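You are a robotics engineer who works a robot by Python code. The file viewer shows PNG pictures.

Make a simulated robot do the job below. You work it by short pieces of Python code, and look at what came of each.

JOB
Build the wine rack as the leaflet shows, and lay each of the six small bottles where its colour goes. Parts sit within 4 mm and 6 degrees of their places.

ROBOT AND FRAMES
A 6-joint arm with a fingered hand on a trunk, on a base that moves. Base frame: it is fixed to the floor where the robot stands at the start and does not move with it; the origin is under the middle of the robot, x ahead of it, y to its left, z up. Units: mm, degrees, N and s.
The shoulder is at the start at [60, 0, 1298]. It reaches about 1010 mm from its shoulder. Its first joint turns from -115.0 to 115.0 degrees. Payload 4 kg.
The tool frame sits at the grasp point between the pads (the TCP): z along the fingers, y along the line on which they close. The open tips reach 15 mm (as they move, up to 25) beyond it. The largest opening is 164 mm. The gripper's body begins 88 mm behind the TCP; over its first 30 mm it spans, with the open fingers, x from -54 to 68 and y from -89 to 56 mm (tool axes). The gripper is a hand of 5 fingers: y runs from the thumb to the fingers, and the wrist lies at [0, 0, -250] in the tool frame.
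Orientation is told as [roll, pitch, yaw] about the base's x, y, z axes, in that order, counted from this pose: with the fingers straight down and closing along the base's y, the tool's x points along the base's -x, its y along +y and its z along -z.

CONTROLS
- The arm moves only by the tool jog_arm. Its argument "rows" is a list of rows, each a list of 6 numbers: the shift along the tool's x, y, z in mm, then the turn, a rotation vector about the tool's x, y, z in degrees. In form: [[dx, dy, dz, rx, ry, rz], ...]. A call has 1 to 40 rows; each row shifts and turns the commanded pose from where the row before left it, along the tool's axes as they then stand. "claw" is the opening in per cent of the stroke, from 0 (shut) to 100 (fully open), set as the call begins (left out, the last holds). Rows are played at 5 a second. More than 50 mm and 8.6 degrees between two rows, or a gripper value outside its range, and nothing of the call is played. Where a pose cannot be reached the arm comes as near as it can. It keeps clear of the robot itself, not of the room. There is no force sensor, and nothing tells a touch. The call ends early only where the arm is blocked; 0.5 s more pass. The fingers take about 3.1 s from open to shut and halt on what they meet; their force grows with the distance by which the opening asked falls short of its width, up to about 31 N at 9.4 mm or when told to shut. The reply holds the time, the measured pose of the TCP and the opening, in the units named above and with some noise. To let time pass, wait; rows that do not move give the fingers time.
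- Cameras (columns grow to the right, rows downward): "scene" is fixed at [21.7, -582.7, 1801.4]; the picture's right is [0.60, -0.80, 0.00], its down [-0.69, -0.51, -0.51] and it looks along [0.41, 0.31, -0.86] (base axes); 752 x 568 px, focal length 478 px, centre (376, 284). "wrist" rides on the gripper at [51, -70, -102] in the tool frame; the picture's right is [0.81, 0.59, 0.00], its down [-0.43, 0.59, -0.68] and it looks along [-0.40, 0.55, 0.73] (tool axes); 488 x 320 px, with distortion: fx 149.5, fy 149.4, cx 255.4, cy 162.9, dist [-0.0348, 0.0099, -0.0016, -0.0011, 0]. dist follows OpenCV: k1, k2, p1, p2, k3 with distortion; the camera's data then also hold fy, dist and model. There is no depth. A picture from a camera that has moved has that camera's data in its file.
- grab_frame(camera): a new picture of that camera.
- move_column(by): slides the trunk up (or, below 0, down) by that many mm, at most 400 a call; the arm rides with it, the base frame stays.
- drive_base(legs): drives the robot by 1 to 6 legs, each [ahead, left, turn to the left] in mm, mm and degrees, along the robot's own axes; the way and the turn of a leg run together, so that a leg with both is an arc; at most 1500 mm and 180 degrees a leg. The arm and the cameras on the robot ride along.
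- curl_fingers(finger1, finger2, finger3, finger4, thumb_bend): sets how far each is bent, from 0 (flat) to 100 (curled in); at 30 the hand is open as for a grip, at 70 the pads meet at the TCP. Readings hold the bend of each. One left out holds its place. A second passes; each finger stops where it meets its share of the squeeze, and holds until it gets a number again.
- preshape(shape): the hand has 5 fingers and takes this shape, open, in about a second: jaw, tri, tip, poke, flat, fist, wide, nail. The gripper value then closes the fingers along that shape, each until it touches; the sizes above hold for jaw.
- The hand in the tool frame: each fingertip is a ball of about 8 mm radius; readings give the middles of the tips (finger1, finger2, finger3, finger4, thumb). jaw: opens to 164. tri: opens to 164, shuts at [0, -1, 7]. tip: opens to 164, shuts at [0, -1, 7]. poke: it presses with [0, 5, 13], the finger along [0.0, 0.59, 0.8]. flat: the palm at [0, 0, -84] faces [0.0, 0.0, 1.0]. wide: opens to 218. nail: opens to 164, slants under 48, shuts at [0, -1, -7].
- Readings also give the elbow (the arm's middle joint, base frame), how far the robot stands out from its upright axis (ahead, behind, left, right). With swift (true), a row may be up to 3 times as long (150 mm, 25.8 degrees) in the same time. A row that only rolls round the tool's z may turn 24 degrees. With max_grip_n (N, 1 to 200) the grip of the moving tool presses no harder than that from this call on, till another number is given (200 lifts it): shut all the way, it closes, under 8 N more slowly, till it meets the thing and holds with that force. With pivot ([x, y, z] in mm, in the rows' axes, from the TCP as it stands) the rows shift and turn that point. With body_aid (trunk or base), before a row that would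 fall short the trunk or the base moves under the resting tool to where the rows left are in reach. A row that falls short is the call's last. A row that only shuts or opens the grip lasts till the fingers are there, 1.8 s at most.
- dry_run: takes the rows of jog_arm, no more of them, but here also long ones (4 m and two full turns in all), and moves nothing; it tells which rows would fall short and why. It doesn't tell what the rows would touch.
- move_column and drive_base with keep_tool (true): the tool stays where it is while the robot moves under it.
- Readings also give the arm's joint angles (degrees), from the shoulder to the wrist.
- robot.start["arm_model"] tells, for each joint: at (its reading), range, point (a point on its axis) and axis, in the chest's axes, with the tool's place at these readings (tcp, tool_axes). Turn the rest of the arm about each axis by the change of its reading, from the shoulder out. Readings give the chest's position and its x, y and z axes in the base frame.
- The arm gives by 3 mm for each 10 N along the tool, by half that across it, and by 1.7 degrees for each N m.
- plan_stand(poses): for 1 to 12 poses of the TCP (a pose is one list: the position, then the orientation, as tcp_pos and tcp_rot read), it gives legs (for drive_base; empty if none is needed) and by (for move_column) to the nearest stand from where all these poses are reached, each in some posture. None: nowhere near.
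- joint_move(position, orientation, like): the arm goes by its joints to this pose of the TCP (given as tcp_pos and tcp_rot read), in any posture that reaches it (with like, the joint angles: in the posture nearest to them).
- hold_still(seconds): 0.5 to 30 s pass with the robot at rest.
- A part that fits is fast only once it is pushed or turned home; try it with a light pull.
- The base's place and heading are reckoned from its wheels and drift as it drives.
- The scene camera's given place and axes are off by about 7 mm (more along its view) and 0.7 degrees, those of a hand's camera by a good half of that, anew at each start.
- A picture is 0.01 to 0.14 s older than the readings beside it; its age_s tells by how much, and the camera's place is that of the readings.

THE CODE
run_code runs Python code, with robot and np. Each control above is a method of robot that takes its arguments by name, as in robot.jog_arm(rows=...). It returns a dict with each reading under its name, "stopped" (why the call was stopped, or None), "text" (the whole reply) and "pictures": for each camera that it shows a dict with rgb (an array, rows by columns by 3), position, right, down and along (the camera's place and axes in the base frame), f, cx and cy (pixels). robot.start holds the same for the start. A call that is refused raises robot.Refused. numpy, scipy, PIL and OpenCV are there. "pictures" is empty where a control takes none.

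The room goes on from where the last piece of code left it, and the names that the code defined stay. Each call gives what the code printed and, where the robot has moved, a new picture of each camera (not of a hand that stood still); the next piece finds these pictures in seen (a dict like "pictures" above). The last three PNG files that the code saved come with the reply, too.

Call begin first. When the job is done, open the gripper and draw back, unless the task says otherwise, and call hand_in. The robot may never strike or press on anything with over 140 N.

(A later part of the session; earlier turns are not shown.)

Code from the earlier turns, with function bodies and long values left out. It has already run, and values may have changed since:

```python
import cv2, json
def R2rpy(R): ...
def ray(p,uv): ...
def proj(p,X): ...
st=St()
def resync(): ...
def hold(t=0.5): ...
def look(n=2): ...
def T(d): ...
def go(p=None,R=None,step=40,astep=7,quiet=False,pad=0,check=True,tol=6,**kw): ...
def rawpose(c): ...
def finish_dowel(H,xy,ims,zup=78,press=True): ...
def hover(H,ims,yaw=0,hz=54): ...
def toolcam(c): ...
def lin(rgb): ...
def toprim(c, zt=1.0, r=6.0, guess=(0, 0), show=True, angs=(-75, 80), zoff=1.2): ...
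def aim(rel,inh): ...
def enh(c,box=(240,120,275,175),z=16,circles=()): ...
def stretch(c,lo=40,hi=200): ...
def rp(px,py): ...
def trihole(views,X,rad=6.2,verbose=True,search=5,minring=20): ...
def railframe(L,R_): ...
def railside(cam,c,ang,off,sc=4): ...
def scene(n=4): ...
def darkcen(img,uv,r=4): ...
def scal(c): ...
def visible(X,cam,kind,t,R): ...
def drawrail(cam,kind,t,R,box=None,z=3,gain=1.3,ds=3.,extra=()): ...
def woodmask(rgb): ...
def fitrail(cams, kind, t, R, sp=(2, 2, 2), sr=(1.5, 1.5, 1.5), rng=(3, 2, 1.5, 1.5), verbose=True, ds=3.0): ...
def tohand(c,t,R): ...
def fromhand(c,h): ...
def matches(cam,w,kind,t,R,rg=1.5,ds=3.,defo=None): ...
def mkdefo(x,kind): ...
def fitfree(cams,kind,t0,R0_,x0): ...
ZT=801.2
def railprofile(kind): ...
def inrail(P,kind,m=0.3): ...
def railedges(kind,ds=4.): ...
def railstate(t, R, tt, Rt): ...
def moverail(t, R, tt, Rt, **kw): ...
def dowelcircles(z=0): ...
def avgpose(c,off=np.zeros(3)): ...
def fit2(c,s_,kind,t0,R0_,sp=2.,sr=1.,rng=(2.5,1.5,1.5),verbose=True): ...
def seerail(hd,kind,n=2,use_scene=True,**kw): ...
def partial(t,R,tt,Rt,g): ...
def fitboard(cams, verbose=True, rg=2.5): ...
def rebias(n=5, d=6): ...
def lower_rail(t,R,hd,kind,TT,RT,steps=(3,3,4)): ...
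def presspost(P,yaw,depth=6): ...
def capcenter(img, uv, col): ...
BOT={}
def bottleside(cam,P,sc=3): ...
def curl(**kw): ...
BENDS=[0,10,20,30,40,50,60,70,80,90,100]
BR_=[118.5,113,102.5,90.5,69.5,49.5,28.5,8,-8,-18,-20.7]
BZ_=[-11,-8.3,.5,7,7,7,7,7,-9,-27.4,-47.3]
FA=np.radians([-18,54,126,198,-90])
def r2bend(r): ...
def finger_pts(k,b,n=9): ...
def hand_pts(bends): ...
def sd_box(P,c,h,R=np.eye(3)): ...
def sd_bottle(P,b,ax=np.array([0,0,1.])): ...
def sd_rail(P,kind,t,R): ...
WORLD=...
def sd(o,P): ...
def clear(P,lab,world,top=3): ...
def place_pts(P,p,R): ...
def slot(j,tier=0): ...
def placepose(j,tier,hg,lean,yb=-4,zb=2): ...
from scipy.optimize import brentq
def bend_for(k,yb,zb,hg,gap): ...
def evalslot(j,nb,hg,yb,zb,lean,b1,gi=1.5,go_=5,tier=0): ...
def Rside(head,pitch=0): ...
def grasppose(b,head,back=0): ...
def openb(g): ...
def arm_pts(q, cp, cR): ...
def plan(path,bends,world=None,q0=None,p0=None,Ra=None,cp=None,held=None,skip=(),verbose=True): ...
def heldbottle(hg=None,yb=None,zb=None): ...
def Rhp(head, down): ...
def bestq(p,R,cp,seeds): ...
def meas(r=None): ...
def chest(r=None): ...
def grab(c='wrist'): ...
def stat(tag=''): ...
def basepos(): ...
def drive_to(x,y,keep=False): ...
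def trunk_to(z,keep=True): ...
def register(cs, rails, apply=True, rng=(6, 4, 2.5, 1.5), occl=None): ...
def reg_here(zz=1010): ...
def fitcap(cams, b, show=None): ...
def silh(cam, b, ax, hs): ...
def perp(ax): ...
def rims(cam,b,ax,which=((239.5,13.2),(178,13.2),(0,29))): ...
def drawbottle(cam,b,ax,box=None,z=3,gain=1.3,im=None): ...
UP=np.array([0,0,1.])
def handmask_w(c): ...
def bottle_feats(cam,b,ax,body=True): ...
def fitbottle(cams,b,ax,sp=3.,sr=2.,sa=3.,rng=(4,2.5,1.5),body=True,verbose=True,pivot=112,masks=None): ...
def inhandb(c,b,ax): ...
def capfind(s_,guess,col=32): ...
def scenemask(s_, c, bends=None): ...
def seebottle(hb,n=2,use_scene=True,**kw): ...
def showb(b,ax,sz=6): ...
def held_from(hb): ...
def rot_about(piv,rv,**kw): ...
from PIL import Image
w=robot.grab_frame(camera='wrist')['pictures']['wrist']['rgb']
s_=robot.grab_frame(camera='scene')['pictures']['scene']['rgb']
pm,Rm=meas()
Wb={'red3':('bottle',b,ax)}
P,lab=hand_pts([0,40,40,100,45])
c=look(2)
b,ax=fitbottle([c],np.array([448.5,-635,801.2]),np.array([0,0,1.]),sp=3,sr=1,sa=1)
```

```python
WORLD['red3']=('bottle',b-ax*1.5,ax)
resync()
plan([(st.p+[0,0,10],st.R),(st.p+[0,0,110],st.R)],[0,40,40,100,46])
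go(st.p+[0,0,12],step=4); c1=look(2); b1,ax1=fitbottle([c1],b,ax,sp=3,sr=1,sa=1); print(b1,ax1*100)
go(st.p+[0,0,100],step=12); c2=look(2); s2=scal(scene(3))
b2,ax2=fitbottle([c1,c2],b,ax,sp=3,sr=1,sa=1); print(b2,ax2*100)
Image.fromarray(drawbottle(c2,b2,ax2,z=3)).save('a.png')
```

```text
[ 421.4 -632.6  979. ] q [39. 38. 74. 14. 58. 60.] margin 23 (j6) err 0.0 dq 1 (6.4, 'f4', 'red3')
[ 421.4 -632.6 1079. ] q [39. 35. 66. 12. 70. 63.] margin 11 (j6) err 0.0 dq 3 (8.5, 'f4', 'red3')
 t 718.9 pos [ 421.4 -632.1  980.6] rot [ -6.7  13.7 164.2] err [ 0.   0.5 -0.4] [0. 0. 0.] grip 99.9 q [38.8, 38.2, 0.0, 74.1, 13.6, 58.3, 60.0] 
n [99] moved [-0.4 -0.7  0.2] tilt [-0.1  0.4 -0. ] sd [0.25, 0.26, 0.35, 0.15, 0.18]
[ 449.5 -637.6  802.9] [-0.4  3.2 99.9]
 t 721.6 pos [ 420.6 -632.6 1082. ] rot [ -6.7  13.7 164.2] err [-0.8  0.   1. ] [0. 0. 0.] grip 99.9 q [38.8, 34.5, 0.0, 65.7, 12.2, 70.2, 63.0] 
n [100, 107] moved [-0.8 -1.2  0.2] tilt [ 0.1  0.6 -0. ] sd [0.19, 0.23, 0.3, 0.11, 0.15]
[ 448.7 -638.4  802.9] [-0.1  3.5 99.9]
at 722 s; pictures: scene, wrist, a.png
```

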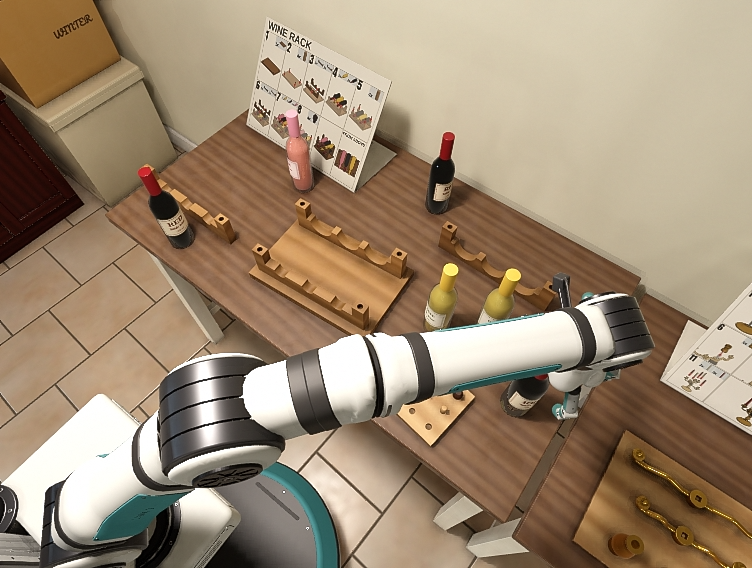

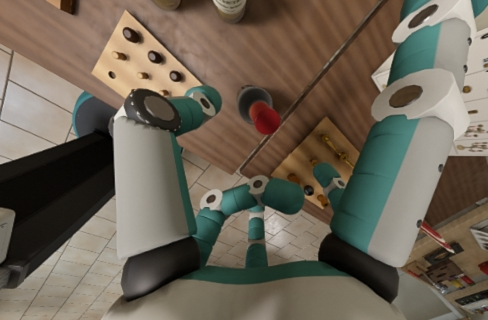

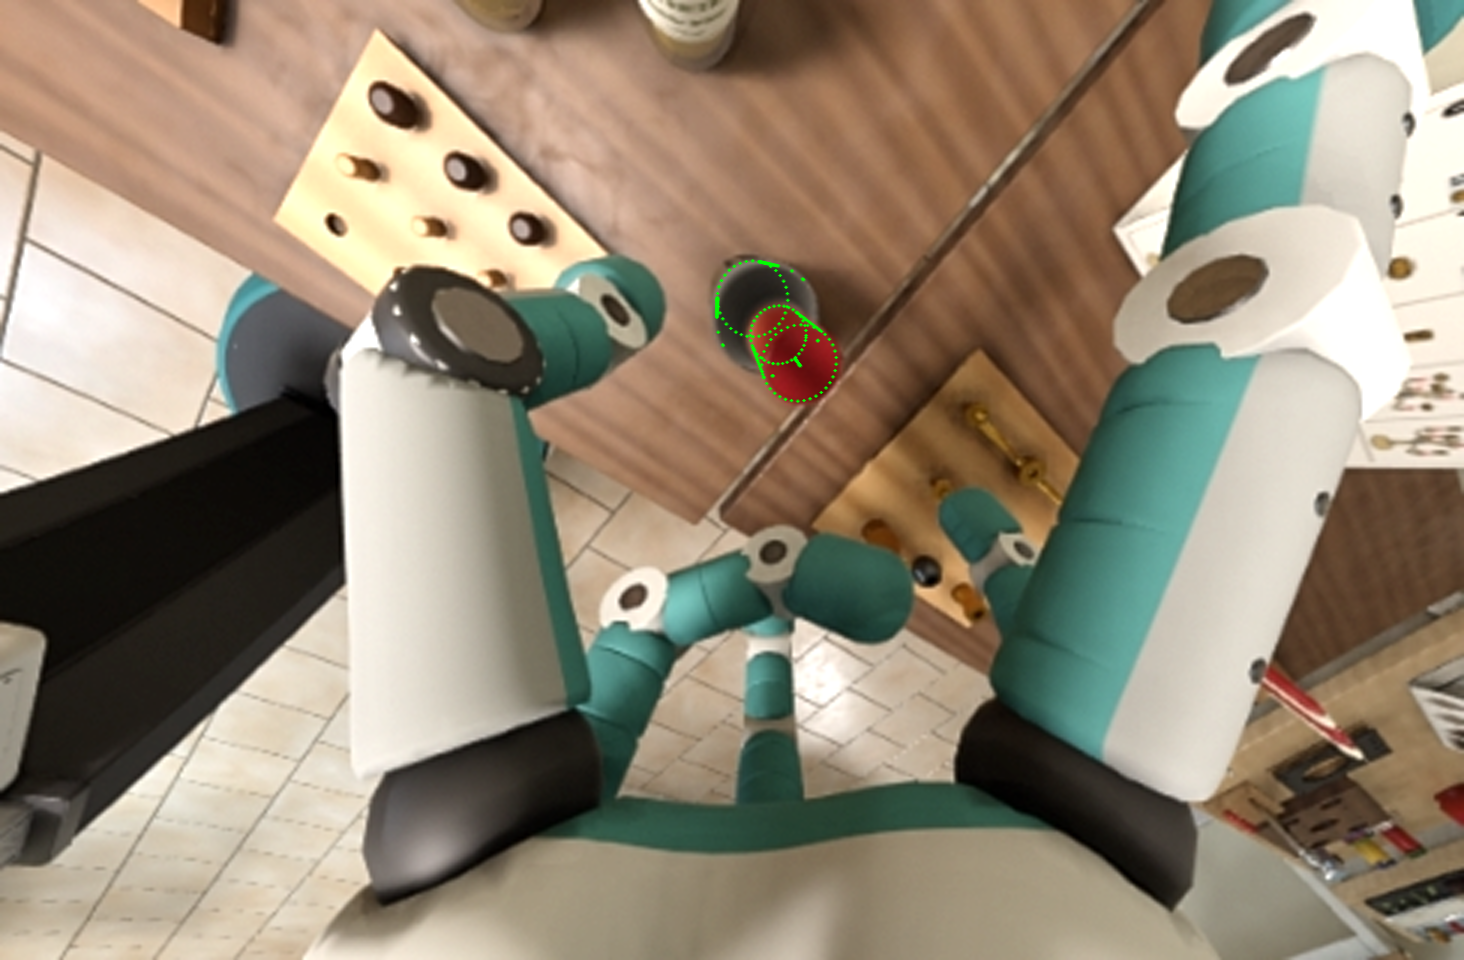

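```python
import time
BOT['red3']=np.array([448.6,-632.,ZT]); WORLD['red3']=('bottle',BOT['red3'],UP.copy())
print(np.c_[BENDS,BR_,BZ_].T)
print(finger_pts(3,100)[[0,8,14,20]])
def hb_of(hg,yb,zb,pit):
    a=np.array([np.cos(np.radians(pit)),0,-np.sin(np.radians(pit))]); return np.array([0,yb,zb])-a*hg,a
def gapf(k,bd,hb): P=finger_pts(k,bd); d=sd_bottle(P[:,:3],*hb)-P[:,3]; j=d.argmin(); return d[j],j,P[j,:3]
def bend_at(k,hb,gap,lo=20,hi=66): return brentq(lambda x:gapf(k,x,hb)[0]-gap,lo,hi)
print(Rhp(0,10).T@UP)
for pit in (0,5,10,15):
  for yb in (-2,3,8):
    zb=brentq(lambda z:gapf(3,100,hb_of(93,yb,z,pit))[0]-.5,-20,15); hb=hb_of(93,yb,zb,pit); out=[]
    for k in (1,2,4):
        bd=bend_at(k,hb,0); d,j,P=gapf(k,bd,hb); T_=finger_pts(k,bd)[-1,:3]; h=(T_-hb[0])@hb[1]; n=np.cross(hb[1],[0,1,0]); out.append('b%.1f j%d h%.0f past %.1f'%(bd,j,h,(T_-hb[0])@n))
    print(pit,yb,'zb %.1f'%zb,'sup j',gapf(3,100,hb)[1],out,'f1 touch %.1f'%bend_at(0,hb,0,5,50))
```

```text
[[  0.   10.   20.   30.   40.   50.   60.   70.   80.   90.  100. ]
 [118.5 113.  102.5  90.5  69.5  49.5  28.5   8.   -8.  -18.  -20.7]
 [-11.   -8.3   0.5   7.    7.    7.    7.    7.   -9.  -27.4 -47.3]]
[[-46.1 -15.  -90.   10. ]
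 [-32.3 -10.5 -40.6  10. ]
 [ -2.3  -0.7 -44.5   8.3]
 [ 19.7   6.4 -47.3   8.3]]
[ 1.   0.  -0.2]
0 -2 zb -2.0 sup j 8 ['b53.6 j20 h118 past 9.0', 'b53.5 j20 h68 past 9.0', 'b55.4 j20 h93 past 9.0'] f1 touch 31.2
0 3 zb -3.5 sup j 8 ['b50.8 j20 h121 past 10.5', 'b50.8 j20 h65 past 10.5', 'b58.0 j20 h93 past 10.5'] f1 touch 35.4
0 8 zb -5.7 sup j 8 ['b48.0 j19 h124 past 12.7', 'b47.9 j19 h61 past 12.7', 'b60.7 j20 h93 past 12.7'] f1 touch 39.4
5 -2 zb -4.7 sup j 8 ['b54.3 j20 h116 past 13.7', 'b53.5 j20 h67 past 9.5', 'b55.7 j20 h92 past 11.6'] f1 touch 28.5
5 3 zb -6.2 sup j 8 ['b51.6 j19 h119 past 15.5', 'b50.8 j20 h64 past 10.6', 'b58.4 j20 h92 past 13.1'] f1 touch 34.7
5 8 zb -7.6 sup j 18 ['b48.6 j18 h122 past 17.2', 'b47.7 j19 h60 past 11.7', 'b61.0 j20 h92 past 14.5'] f1 touch 39.6
10 -2 zb -6.3 sup j 19 ['b55.1 j19 h113 past 17.1', 'b53.5 j20 h66 past 8.8', 'b56.0 j20 h91 past 13.1'] f1 touch 27.3
10 3 zb -5.6 sup j 20 ['b51.9 j18 h117 past 17.0', 'b50.4 j20 h63 past 7.4', 'b58.3 j20 h91 past 12.4'] f1 touch 34.6
10 8 zb -5.5 sup j 20 ['b48.7 j18 h121 past 17.6', 'b47.2 j20 h59 past 6.7', 'b60.7 j20 h91 past 12.3'] f1 touch 39.9
15 -2 zb -3.9 sup j 20 ['b55.0 j19 h112 past 16.4', 'b53.0 j20 h66 past 4.0', 'b55.7 j20 h90 past 10.5'] f1 touch 27.4
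15 3 zb -3.1 sup j 20 ['b51.9 j18 h116 past 16.6', 'b50.0 j20 h62 past 2.2', 'b57.9 j20 h90 past 9.7'] f1 touch 35.4
15 8 zb -2.9 sup j 20 ['b48.7 j18 h120 past 17.5', 'b46.8 j20 h59 past 1.1', 'b60.3 j20 h90 past 9.6'] f1 touch 40.5
at 722 s; pictures: none, as the robot has not moved
```

```python
HG,YB,ZBG,PIT=95.,-2.,-4.5,5.
def gpose(b,head,back=0,up=0):
    R=Rhp(head,PIT); return b+[0,0,HG+up]-R@[0,YB,ZBG]-back*np.array([np.cos(np.radians(head)),np.sin(np.radians(head)),0]),R
HB0=hb_of(HG,YB,ZBG,PIT)
def openb(g,f1=12): return [f1,bend_at(1,HB0,g),bend_at(2,HB0,g),100,bend_at(4,HB0,g)]
OB=openb(16); print(np.round(OB,1))
b=BOT['red3']
for head in (-35,-28,-20,-12,-5):
    print('head',head)
    pg,Rg=gpose(b,head); p1,_=gpose(b,head,70); p2,_=gpose(b,head,70,60)
    ok,q=plan([(st.p+[-60,20,20],st.R),(p2+[0,0,80],Rhp(head,45)),(p2,Rg),(p1,Rg),(pg,Rg)],OB); print(ok)
```

```text
[ 12.   44.   43.5 100.   47.8]
head -35
[ 361.4 -612.6 1101. ] q [41. 23. 80. 13. 68. 60.] margin 12 (j6) err 0.0 dq 5 (52.7, 'f2', 'red3')
[ 393.8 -596.1 1035.8] q [ 33.  13. 114. -10.   8. 101.] margin 22 (j6) err 0.0 dq 20 (43.4, 'f2', 'red3')
[ 393.8 -596.1  955.8] q [ 32.  35. 128.   3. -68.  89.] margin 13 (j6) err 0.0 dq 43 (42.7, 'f2', 'red3')
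[ 393.8 -596.1  895.8] q [ 32.  45. 124.   3. -75.  90.] margin 6 (j6) err 0.0 dq 3 (5.6, 'palm', 'tray')
[ 451.1 -636.2  895.8] q [ 33.  49. 112.   2. -66.  89.] margin 9 (j6) err 0.0 dq 4 (0.9, 'f4', 'red3')
True
head -28
[ 361.4 -612.6 1101. ] q [41. 23. 80. 13. 68. 60.] margin 12 (j6) err 0.0 dq 5 (52.7, 'f2', 'red3')
[ 389.8 -603.  1035.8] q [ 36.  13. 114.  36.  10.  49.] margin 22 (j6) err 0.0 dq 11 (43.4, 'f2', 'red3')
[ 389.8 -603.   955.8] q [ 38.  35. 127. 169.  68. -87.] margin -5 (j5) err 0.0 dq 71 (42.7, 'f2', 'red3')
[ 389.8 -603.   895.8] q [ 38.  45. 124. 170.  74. -88.] margin -6 (j5) err 0.0 dq 3 (5.7, 'f4', 'tray')
[ 451.6 -635.9  895.8] q [ 36.  49. 112. 171.  66. -87.] margin -7 (j5) err 0.0 dq 4 (0.9, 'f4', 'red3')
False
head -20
[ 361.4 -612.6 1101. ] q [41. 23. 80. 13. 68. 60.] margin 12 (j6) err 0.0 dq 5 (52.7, 'f2', 'red3')
[ 386.4 -611.5 1035.8] q [ 40.  14. 112.  55.  18.  22.] margin 22 (j6) err 0.0 dq 18 (43.4, 'f2', 'red3')
[ 386.4 -611.5  955.8] q [ 44.  36. 125. 154.  68. -82.] margin 10 (j5) err 0.0 dq 35 (42.7, 'f2', 'red3')
[ 386.4 -611.5  895.8] q [ 44.  46. 121. 155.  74. -85.] margin 7 (j6) err 0.0 dq 3 (14.2, 'palm', 'tray')
[ 452.1 -635.4  895.8] q [ 41.  50. 110. 157.  66. -82.] margin 7 (j5) err 0.0 dq 4 (0.9, 'f4', 'red3')
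True
head -12
[ 361.4 -612.6 1101. ] q [41. 23. 80. 13. 68. 60.] margin 12 (j6) err 0.0 dq 5 (52.7, 'f2', 'red3')
[ 384.1 -620.3 1035.8] q [ 44.  16. 109.  59.  26.  10.] margin 21 (j6) err 0.0 dq 17 (43.4, 'f2', 'red3')
[ 384.1 -620.3  955.8] q [ 49.  38. 121. 140.  69. -77.] margin 12 (j6) err 0.0 dq 23 (42.7, 'f2', 'red3')
[ 384.1 -620.3  895.8] q [ 49.  47. 118. 141.  73. -81.] margin 8 (j6) err 0.0 dq 3 (27.2, 'palm', 'tray')
[ 452.6 -634.9  895.8] q [ 44.  51. 107. 145.  67. -77.] margin 10 (j6) err 0.0 dq 4 (0.9, 'f4', 'red3')
True
head -5
[ 361.4 -612.6 1101. ] q [41. 23. 80. 13. 68. 60.] margin 12 (j6) err 0.0 dq 5 (52.7, 'f2', 'red3')
[ 383.2 -628.3 1035.8] q [ 47.  19. 106.  59.  33.   3.] margin 21 (j6) err 0.0 dq 15 (43.4, 'f2', 'red3')
[ 383.2 -628.3  955.8] q [ 53.  40. 116. 128.  70. -72.] margin 11 (j6) err 0.0 dq 17 (42.7, 'f2', 'red3')
[ 383.2 -628.3  895.8] q [ 53.  49. 113. 129.  73. -76.] margin 8 (j6) err 0.0 dq 3 (38.6, 'f2', 'red3')
[ 452.9 -634.4  895.8] q [ 47.  53. 103. 134.  68. -73.] margin 10 (j6) err 0.0 dq 3 (0.9, 'f4', 'red3')
True
at 722 s; pictures: none, as the robot has not moved
```

```python
head=-12
pg,Rg=gpose(b,head); p1,_=gpose(b,head,70); p2,_=gpose(b,head,70,60)
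go(st.p+[-60,20,20],quiet=True)
curl(finger1=OB[0],finger2=OB[1],finger3=OB[2],thumb_bend=OB[4]); print(st.r['bend'],st.r['fingertips'])
go(p2+[0,0,80],Rhp(head,45),astep=5,step=25); go(p2,Rg,astep=4,step=20); ca=look(2); go(p1,Rg,step=20); cb=look(2)
s_=scal(scene(3)); st.s=s_; st.c=cb
b_,ax_=fitbottle([ca,cb],BOT['red3'],UP.copy(),sp=4,sr=.5,sa=1.5,rng=(5,3,1.5)); print(b_,ax_*100)
showb(b_,ax_)
```

```text
[12.0, 44.0, 43.0, 100.0, 47.0] [[106.5, -35.2, -7.1], [35.9, 50.0, 6.4], [-36.8, 51.9, 6.5], [19.9, 6.2, -47.2], [0.6, -55.6, 6.8]]
 t 725.6 pos [ 384.3 -619.  1035.2] rot [ -0.3  45.  167.8] err [ 0.2  1.3 -0.6] [ 0.2 -0.   0. ] grip 94.0 q [43.8, 16.3, 0.0, 109.1, 58.8, 26.1, 10.3] 
 t 728.3 pos [ 382.2 -618.6  955.9] rot [ -1.6  85.1 166.3] err [-1.9  1.7  0.1] [ 0.1 -0.1 -0.1] grip 94.0 q [49.0, 37.8, 0.0, 121.4, 139.8, 68.7, -76.6] 
 t 729.9 pos [ 382.2 -619.9  896.4] rot [ -1.7  85.1 166.2] err [-1.9  0.4  0.6] [ 0.1 -0.1 -0.1] grip 94.0 q [49.2, 47.2, 0.0, 117.8, 140.9, 73.3, -80.5] 
n [95, 65] moved [-3.1  0.9 -0.5] tilt [ 0.1 -0.2 -0. ] sd [0.82, 0.17, 0.17, 0.39, 0.1]
[ 445.3 -630.6  800.7] [  0.1  -0.4 100. ]
at 730 s; pictures: scene, wrist, a.png
```

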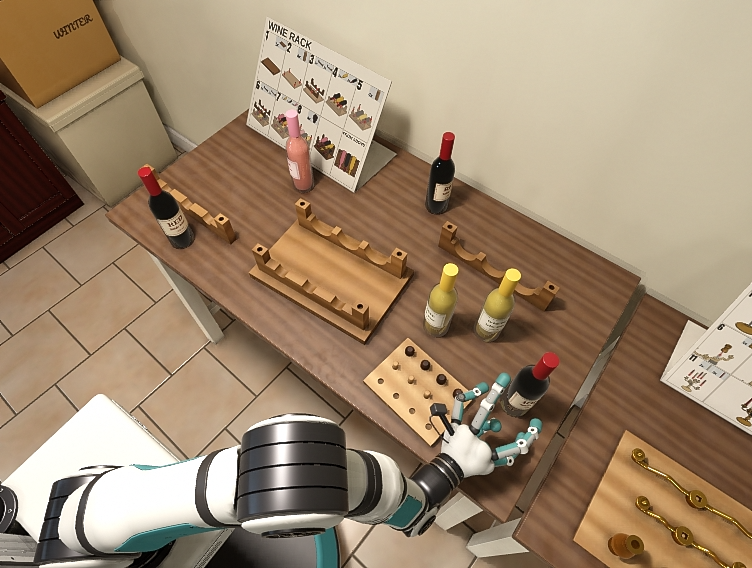

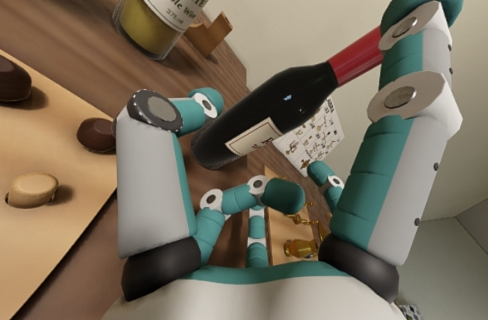

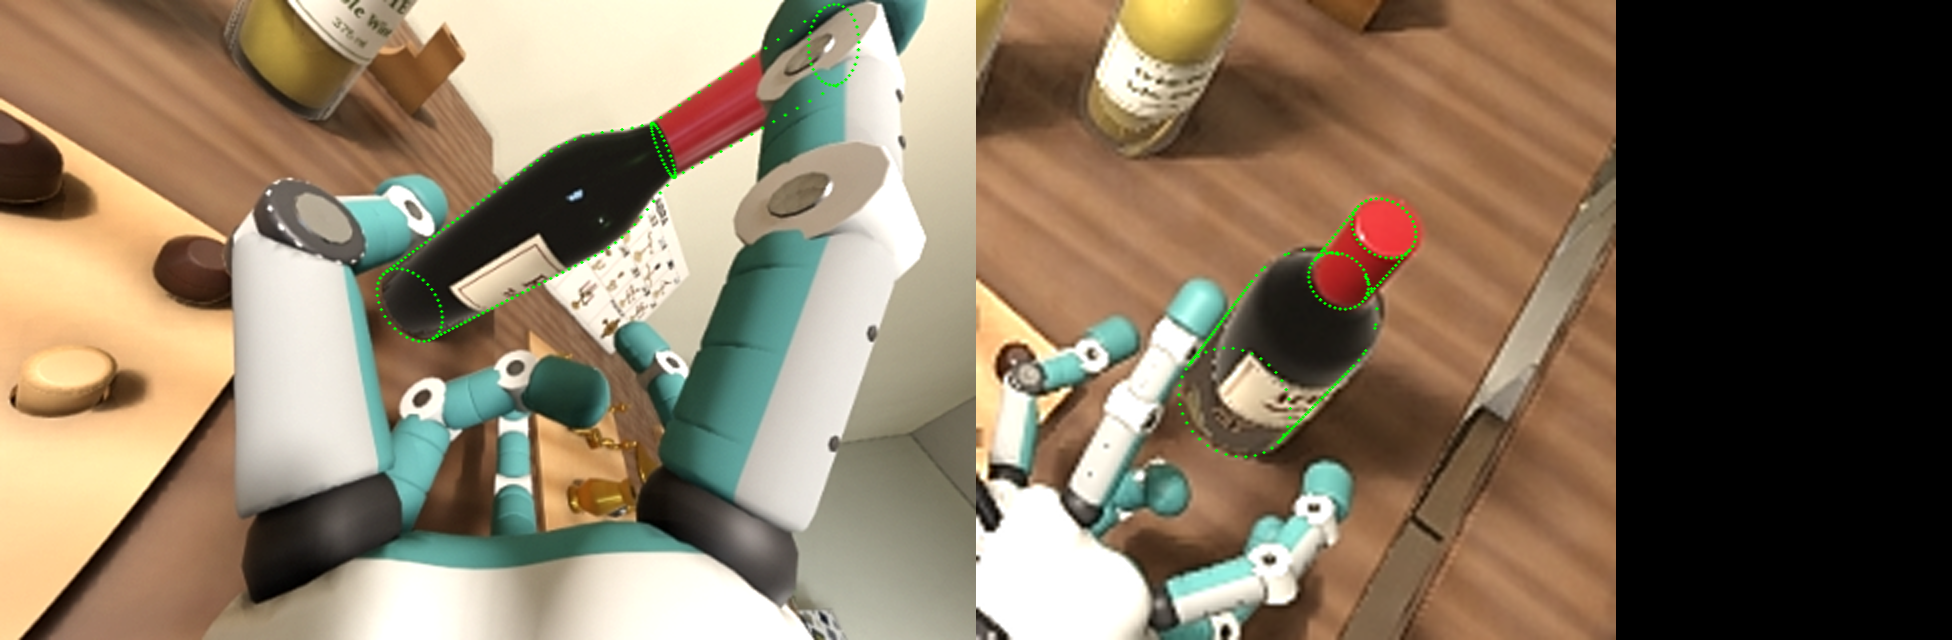

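```python
b=np.array([446.5,-631,ZT]); BOT['red3']=b; WORLD['red3']=('bottle',b,UP.copy())
st.p=st.p+[-1.9,0.8,0.3]
p3,_=gpose(b,head,14); go(p3,Rg,step=15)
def seeb(b,ax,n=2,use_scene=True,**kw):
    c=look(n); cams=[c]; masks={}
    if use_scene: s_=scal(scene(n+1)); cams.append(s_); masks={1:scenemask(s_,c)}; st.s=s_
    st.c=c; b,ax=fitbottle(cams,b,ax,masks=masks,**kw); return b,ax,inhandb(c,b,ax)
b_,ax_,hb=seeb(b,UP.copy(),sp=3,sr=.5,sa=1.5); print(b_,ax_*100,st.c['tp'])
b3,ax3=fitbottle([ca,cb,st.c],b,UP.copy(),sp=3,sr=.5,sa=1.5); print(b3,ax3*100)
showb(b_,ax_)
```

```text
t 731.7 pos [ 436.7 -631.8  895. ] rot [ -1.8  84.9 166.2] err [-0.1 -0.8 -0.8] [0.2 0.1 0. ] grip 94.0 q [45.1, 50.1, 0.0, 109.5, 143.9, 68.1, -78.0] 
n [47, 94] moved [ 1.5 -2.2  1.1] tilt [-0.5  0.1 -0. ] sd [0.52, 0.16, 0.28, 0.29, 0.1]
  in hand: grip height 92.5, y -1.1, z 11.7, lean y -0.1 z -5.6
[ 449.  -633.4  802.3] [ -0.9   0.2 100. ] [ 436.5 -631.8  895.9]
n [96, 67, 30] moved [-0.7 -0.3 -0.4] tilt [ 0.2 -0.3 -0. ] sd [0.63, 0.13, 0.15, 0.35, 0.08]
[ 445.5 -630.7  800.8] [  0.3  -0.6 100. ]
at 732 s; pictures: scene, wrist, a.png
```

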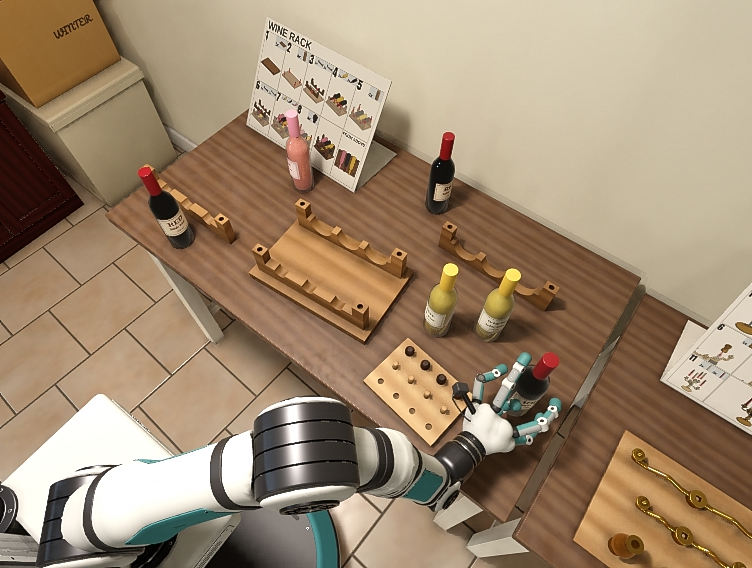

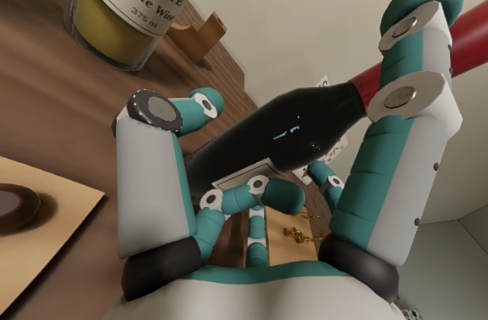

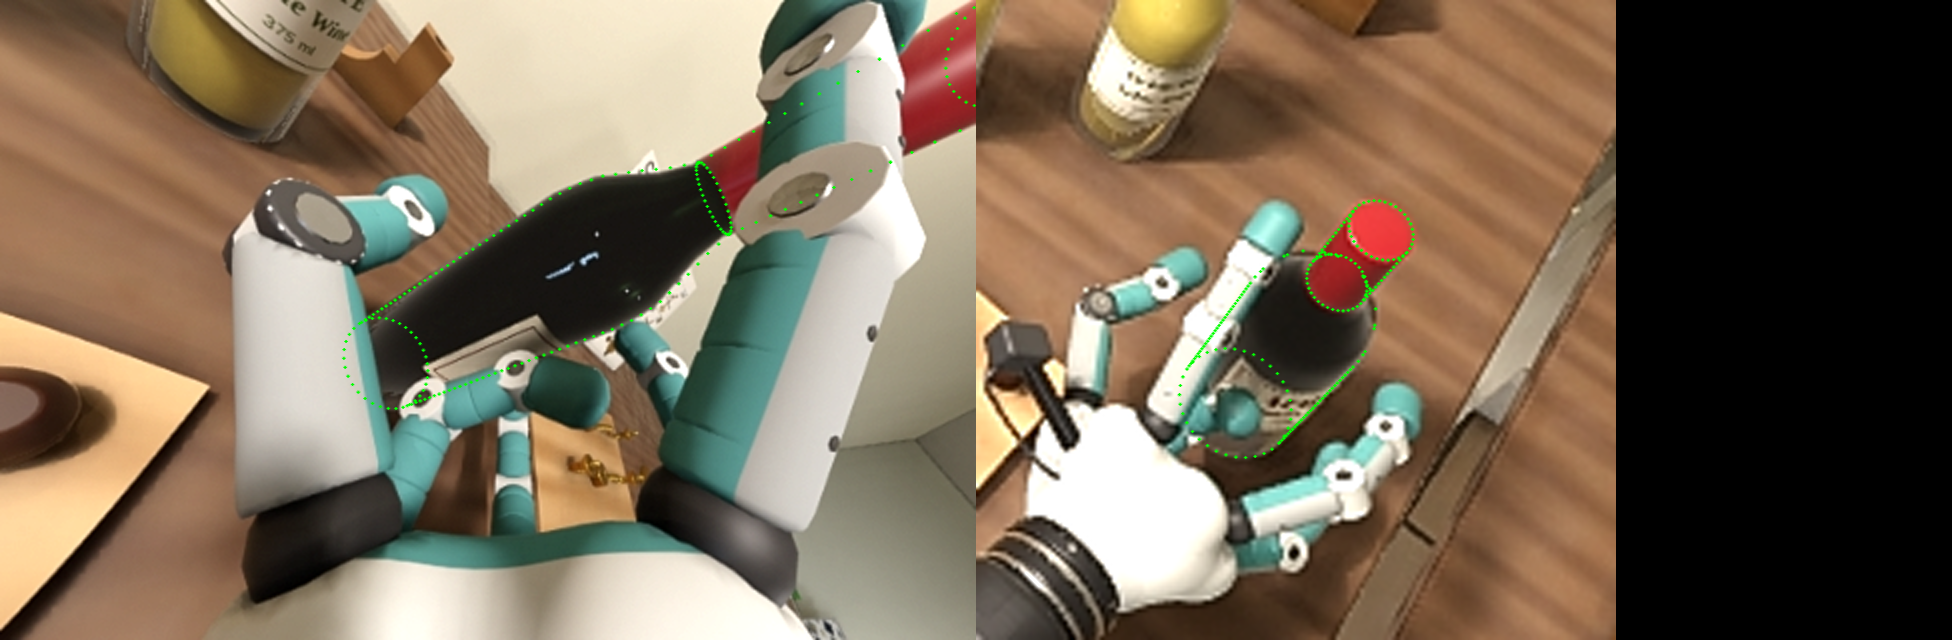

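```python
c=st.c
def inplane(c,k,uv,off):
    o=c['tR'].T@(c['position']-c['tp']); d=c['tR'].T@np.ravel(ray(c,np.array(uv,float)))[-3:]
    er=np.array([np.cos(FA[k]),np.sin(FA[k]),0]); n=np.cross([0,0,1.],er); n=n*np.sign(n@o); t=(off-n@o)/(n@d); X=o+t*d; return np.array([X@er,X[2]])
for off in (6,8,10):
    print(off,'PIP',inplane(c,3,(211,198.7),off),'DIP',inplane(c,3,(257.3,183.7),off))
print('tip',inplane(c,3,(286,196),0))
P=finger_pts(3,100); print(proj(c,P[[8,14,20],:3]@c['tR'].T+c['tp']))
crop_=c['rgb'][150:270,170:330]; Image.fromarray(np.clip(crop_*1.6,0,255).astype(np.uint8)).resize((1280,960),Image.LANCZOS).save('a.png')
```

```text
6 PIP [ 32.  -38.8] DIP [ -2.7 -33.7]
8 PIP [ 30.5 -40.4] DIP [ -3.3 -35.4]
10 PIP [ 29. -42.] DIP [ -3.9 -37.2]
tip [-20.1 -43.6]
[[212.2 205.6]
 [252.8 203.1]
 [287.8 200.7]]
at 732 s; pictures: a.png
```

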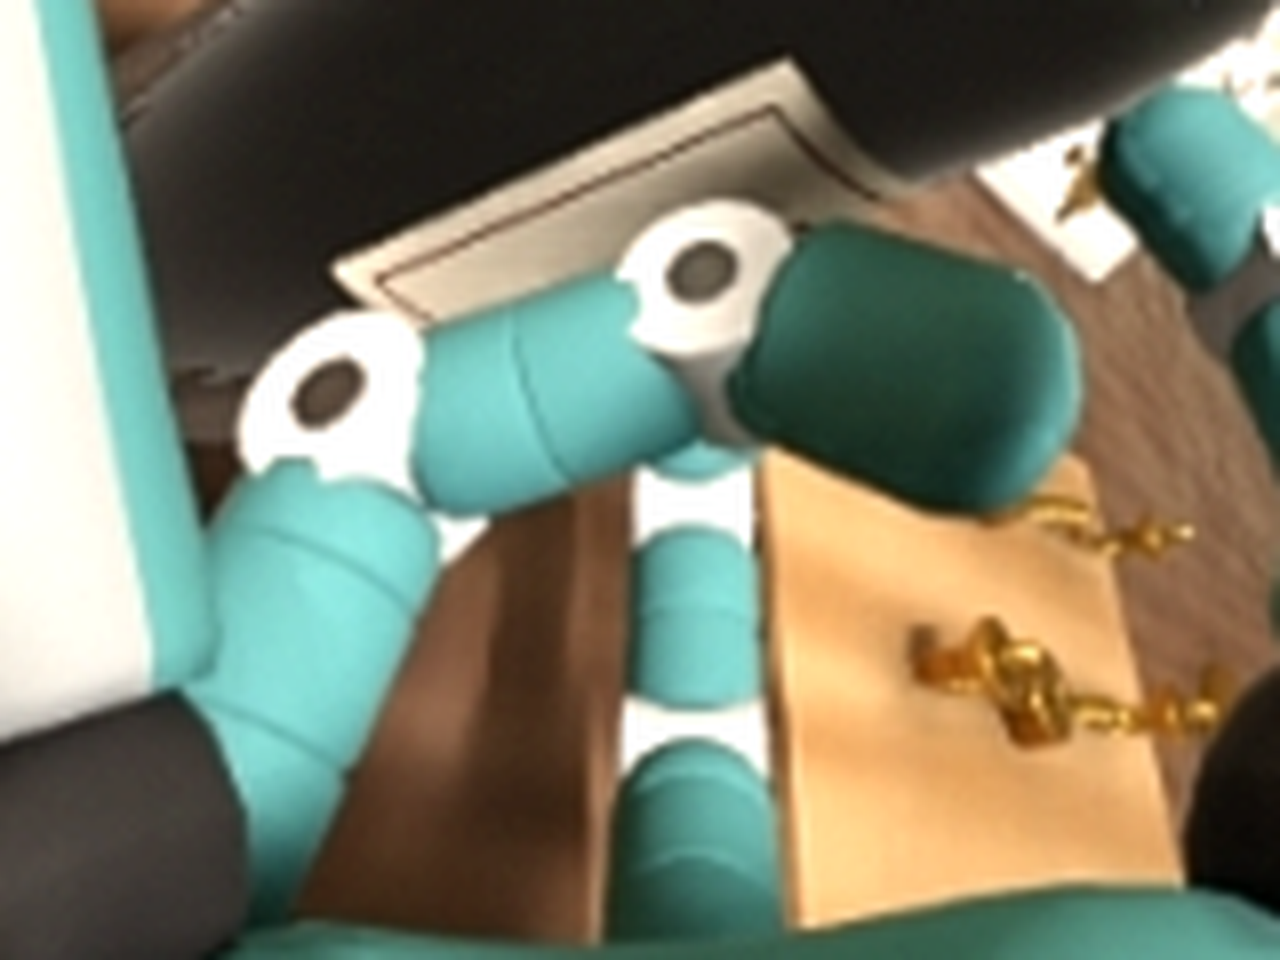

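```python
_fp=finger_pts
def finger_pts(k,b,n=9):
    P=_fp(k,b,n)
    if b>90:   # measured shape of a tucked finger
        K=np.array([30.5,-40.4]);M_=np.array([-3.3,-35.4]);T_=np.array([-20.7,-47.3]);Q=np.concatenate([np.linspace([48.5,-90],K,n),np.linspace(K,M_,6),np.linspace(M_,T_,6)])
        P=np.c_[Q[:,0]*np.cos(FA[k]),Q[:,0]*np.sin(FA[k]),Q[:,1],P[:,3]]
    return P
ZBG=2.5; HB0=hb_of(HG,YB,ZBG,PIT); print([round(gapf(3,100,HB0)[0],1)],np.round(openb(0),1))
b=np.array([446.8,-631.6,ZT]); pg,Rg=gpose(b,head); go(pg,Rg,step=4)
def shortlog(): 
    T_=np.array(st.r['fingertips']); print('  t',st.r['time_s'],'bend',st.r['bend'],'f2',T_[1],'f3',T_[2],'th',T_[4])
b_,ax_,hb=seeb(b,UP.copy(),use_scene=False,sp=3,sr=1,sa=1.5)
for f,t in ((51,53),(53,55),(54,56)):
    curl(finger2=f,finger3=f,thumb_bend=t); shortlog(); b_,ax_,hb=seeb(b_,ax_,use_scene=False,sp=3,sr=1,sa=1.5,verbose=False)
```

```text
[np.float64(0.5)] [ 12.   53.1  52.9 100.   55. ]
 t 733.1 pos [ 444.5 -633.9  895.6] rot [ -2.   84.9 166.1] err [ 0.6 -0.8 -0.8] [0.2 0.1 0.1] grip 94.0 q [44.7, 50.7, 0.0, 108.2, 144.2, 67.5, -77.6] 
n [36] moved [-0.2 -1.3  0.6] tilt [-0.6  0.9 -0. ] sd [1.13, 0.21, 0.4, 0.8, 0.18]
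  in hand: grip height 93.4, y -2.4, z 3.0, lean y -0.9 z -5.9
  t 734.6 bend [12.0, 51.0, 51.0, 100.0, 53.0] f2 [27.5 39.5  6.9] f3 [-28.7  38.    7.7] th [ -0.2 -42.3   7. ]
  in hand: grip height 93.1, y -2.6, z 3.5, lean y -0.5 z -5.8
  t 736.5 bend [12.0, 53.0, 53.0, 100.0, 55.0] f2 [25.2 35.3  6.4] f3 [-25.1  34.5   6.6] th [ -1.  -39.2   6. ]
  in hand: grip height 92.8, y -2.0, z 4.9, lean y -0.4 z -5.8
  t 738.1 bend [12.0, 53.0, 53.0, 100.0, 58.0] f2 [23.3 35.4  7.3] f3 [-23.8  34.2   8.8] th [  0.1 -36.1   8. ]
  in hand: grip height 92.8, y -0.9, z 5.1, lean y -0.4 z -5.9
at 739 s; pictures: scene, wrist
```

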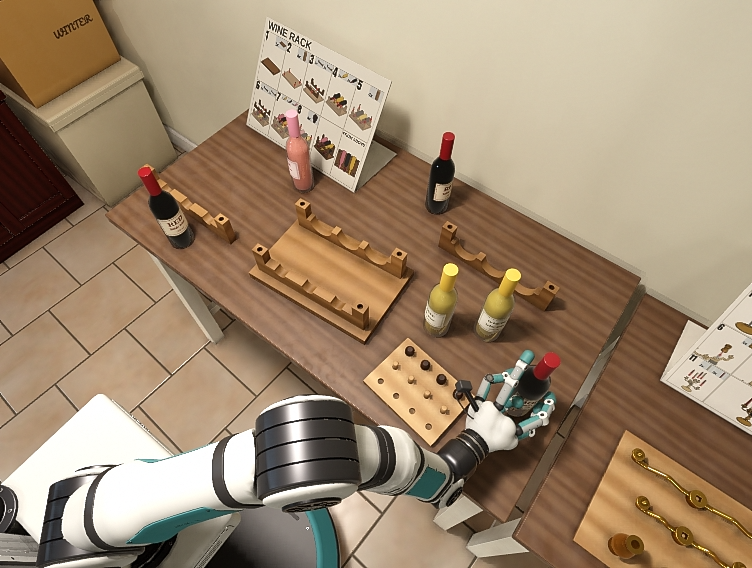

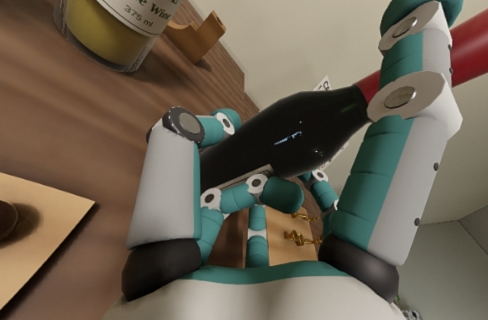

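```python
for f,t in ((56,59),(59,62),(64,66)):
    curl(finger2=f,finger3=f,thumb_bend=t); shortlog(); b_,ax_,hb=seeb(b_,ax_,use_scene=False,sp=3,sr=1.5,sa=1.5,verbose=False); print(st.r['tcp_pos'])
z0=st.r['tcp_pos'][2]
go(st.p+[0,0,7],step=3,quiet=True); print('lift',st.r['tcp_pos'],st.p)
def track(hb,**kw):
    c=look(2); st.c=c; b,ax=fitbottle([c],c['tp']+c['tR']@hb[0],c['tR']@hb[1],**{**dict(sp=3,sr=2,sa=3,verbose=False),**kw}); return b,ax,inhandb(c,b,ax)
for i in range(4):
    shortlog(); b_,ax_,hb=track(hb); print('     foot',b_); hold(3)
Image.fromarray(drawbottle(st.c,b_,ax_,z=3)).save('a.png')
```

```text
t 739.6 bend [12.0, 53.0, 53.0, 100.0, 58.0] f2 [23.8 35.5  7.8] f3 [-24.3  35.4   7.8] th [ -0.1 -33.3   8.2]
  in hand: grip height 93.1, y 0.1, z 4.3, lean y -0.7 z -6.3
[445.7, -632.2, 895.5]
  t 741.1 bend [12.0, 51.0, 51.0, 100.0, 62.0] f2 [22.5 39.5 10. ] f3 [-23.1  39.7  10.2] th [ -0.5 -29.6  10. ]
  in hand: grip height 93.7, y 3.7, z 5.1, lean y -0.6 z -6.5
[444.8, -630.1, 895.8]
  t 742.7 bend [12.0, 49.0, 49.0, 100.0, 64.0] f2 [22.7 43.4 11.2] f3 [-22.8  43.2  10.5] th [ -0.1 -26.9  10.3]
  in hand: grip height 94.1, y 7.1, z 4.2, lean y -0.3 z -6.6
[445.2, -630.0, 896.0]
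lift [445.8, -631.6, 901.2] [ 443.9 -633.   903.4]
  t 744.2 bend [12.0, 49.0, 48.0, 100.0, 64.0] f2 [22.6 46.3 11.1] f3 [-24.6  45.   12. ] th [  0.  -24.7   9.7]
  in hand: grip height 95.5, y 8.6, z 3.2, lean y 0.7 z -7.3
     foot [ 449.9 -641.9  804.9]
  t 747.8 bend [12.0, 49.0, 48.0, 100.0, 64.0] f2 [22.6 46.3 11.1] f3 [-24.6  45.   12. ] th [  0.  -24.7   9.7]
  in hand: grip height 95.3, y 8.8, z 4.1, lean y 1.0 z -7.5
     foot [ 451.2 -641.9  804.9]
  t 751.4 bend [12.0, 49.0, 48.0, 100.0, 64.0] f2 [22.6 46.3 11.1] f3 [-24.6  45.   12. ] th [  0.  -24.7   9.7]
  in hand: grip height 95.1, y 9.1, z 4.8, lean y 1.0 z -7.6
     foot [ 451.9 -642.4  805. ]
  t 755.0 bend [12.0, 49.0, 48.0, 100.0, 64.0] f2 [22.6 46.3 11.1] f3 [-24.6  45.   12. ] th [  0.  -24.7   9.7]
  in hand: grip height 94.8, y 9.5, z 5.6, lean y 1.0 z -7.6
     foot [ 452.7 -642.8  805.2]
at 759 s; pictures: scene, wrist, a.png
```

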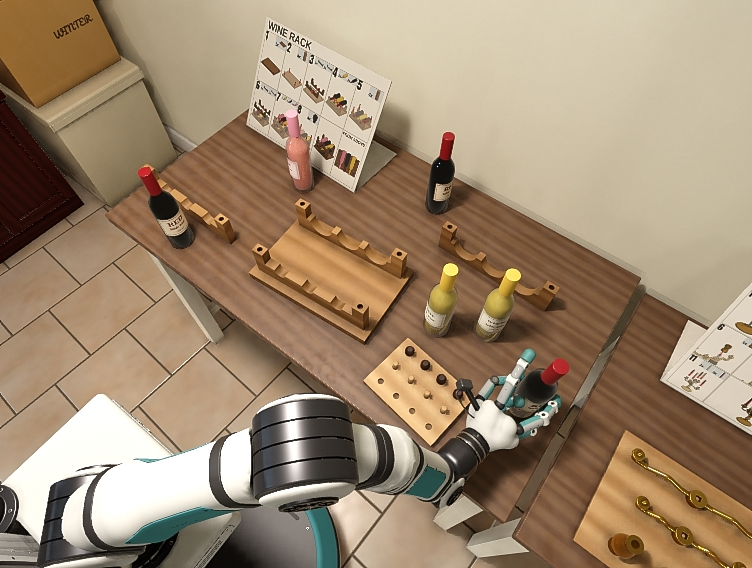

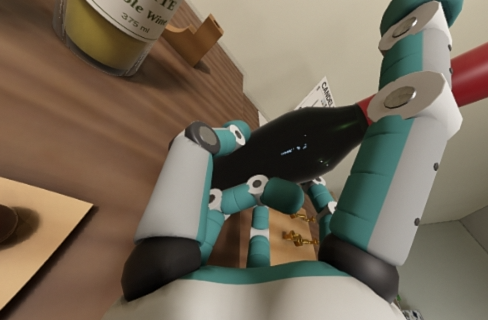

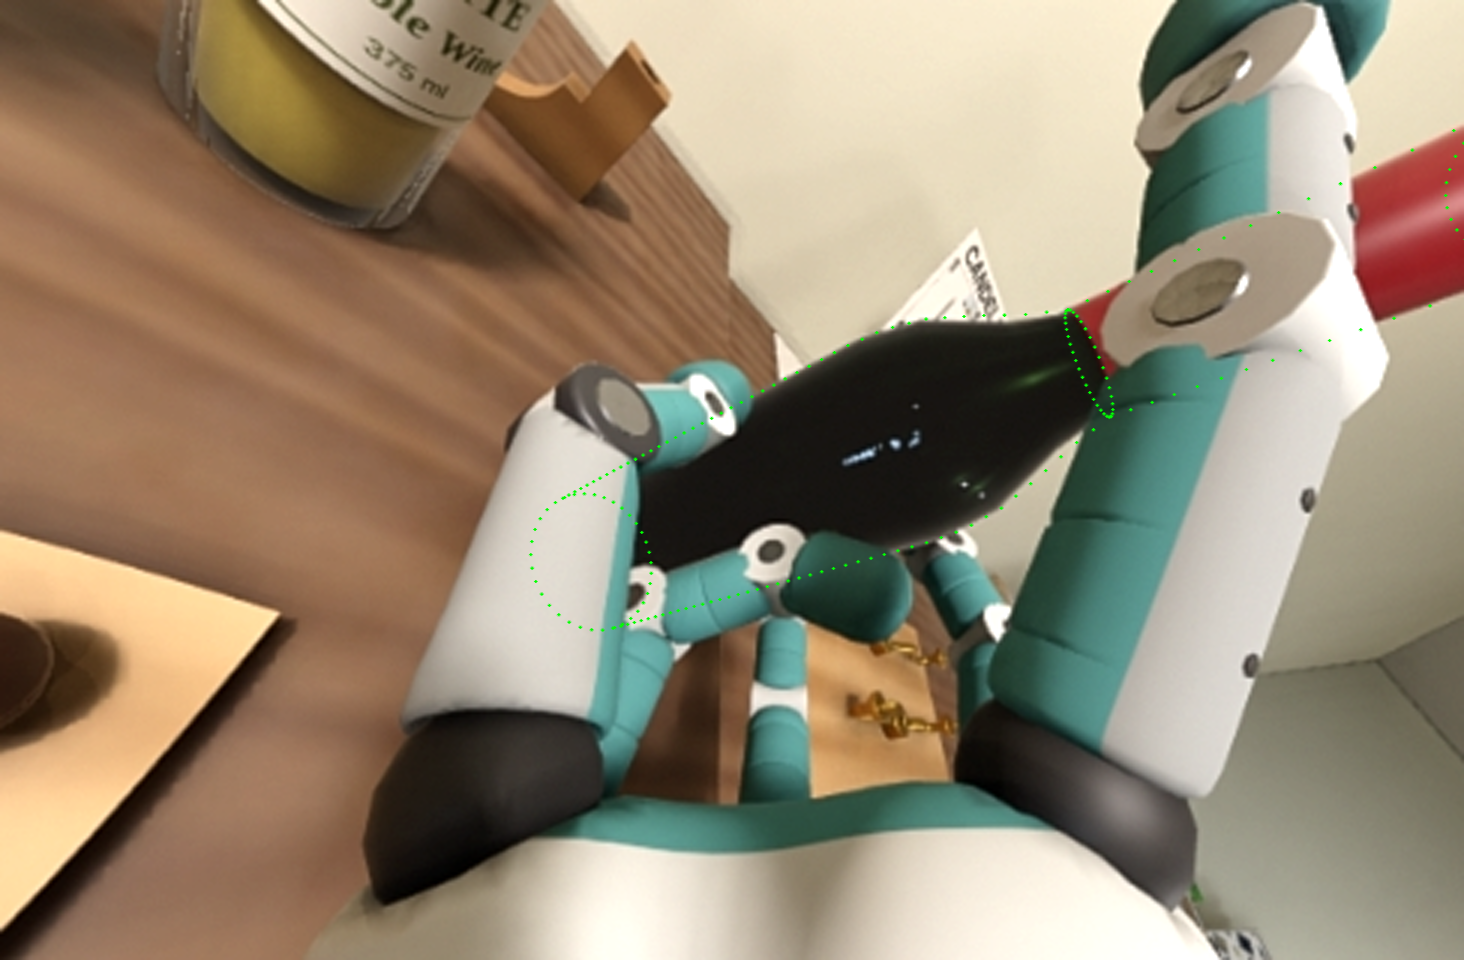

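```python
cA=look(3); hold(10); cB=look(3); shortlog()
A_=cv2.cvtColor(cA['rgb'],cv2.COLOR_RGB2GRAY).astype(np.float32);B_=cv2.cvtColor(cB['rgb'],cv2.COLOR_RGB2GRAY).astype(np.float32)
print(np.abs(A_-B_).max(), np.abs(A_-B_).mean())
Image.fromarray(np.clip(128+4*(A_-B_),0,255).astype(np.uint8)).resize((1220,800),Image.NEAREST).save('d.png')
for i in range(3):
    for c in (cA,cB):
        bb,aa=fitbottle([c],b_,ax_,sp=10,sr=5,sa=10,verbose=(i==0)); inhandb(c,bb,aa)
    b_,ax_=bb,aa
hb=inhandb(cB,b_,ax_)
print(st.r['tcp_pos'],st.p)
```

```text
t 769.8 bend [12.0, 49.0, 48.0, 100.0, 64.0] f2 [22.6 46.3 11.1] f3 [-24.6  45.   12. ] th [  0.  -24.7   9.7]
59.0 6.164703
n [21] moved [ 2.  -1.8  0.5] tilt [-0.1 -0.1 -0. ] sd [5.1, 0.7, 0.93, 4.19, 1.0]
  in hand: grip height 94.1, y 10.7, z 8.0, lean y 1.2 z -7.7
n [21] moved [ 1.9 -1.8  0.5] tilt [-0.  -0.2 -0. ] sd [5.11, 0.7, 0.93, 4.2, 1.01]
  in hand: grip height 94.1, y 10.7, z 7.9, lean y 1.2 z -7.6
  in hand: grip height 93.9, y 11.0, z 8.6, lean y 1.3 z -7.6
  in hand: grip height 93.9, y 11.0, z 8.5, lean y 1.3 z -7.5
  in hand: grip height 93.8, y 11.1, z 8.8, lean y 1.3 z -7.5
  in hand: grip height 93.8, y 11.0, z 8.7, lean y 1.4 z -7.5
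  in hand: grip height 93.8, y 11.0, z 8.7, lean y 1.4 z -7.5
[446.1, -631.4, 901.2] [ 443.9 -633.   903.4]
at 770 s; pictures: scene, wrist, d.png
```

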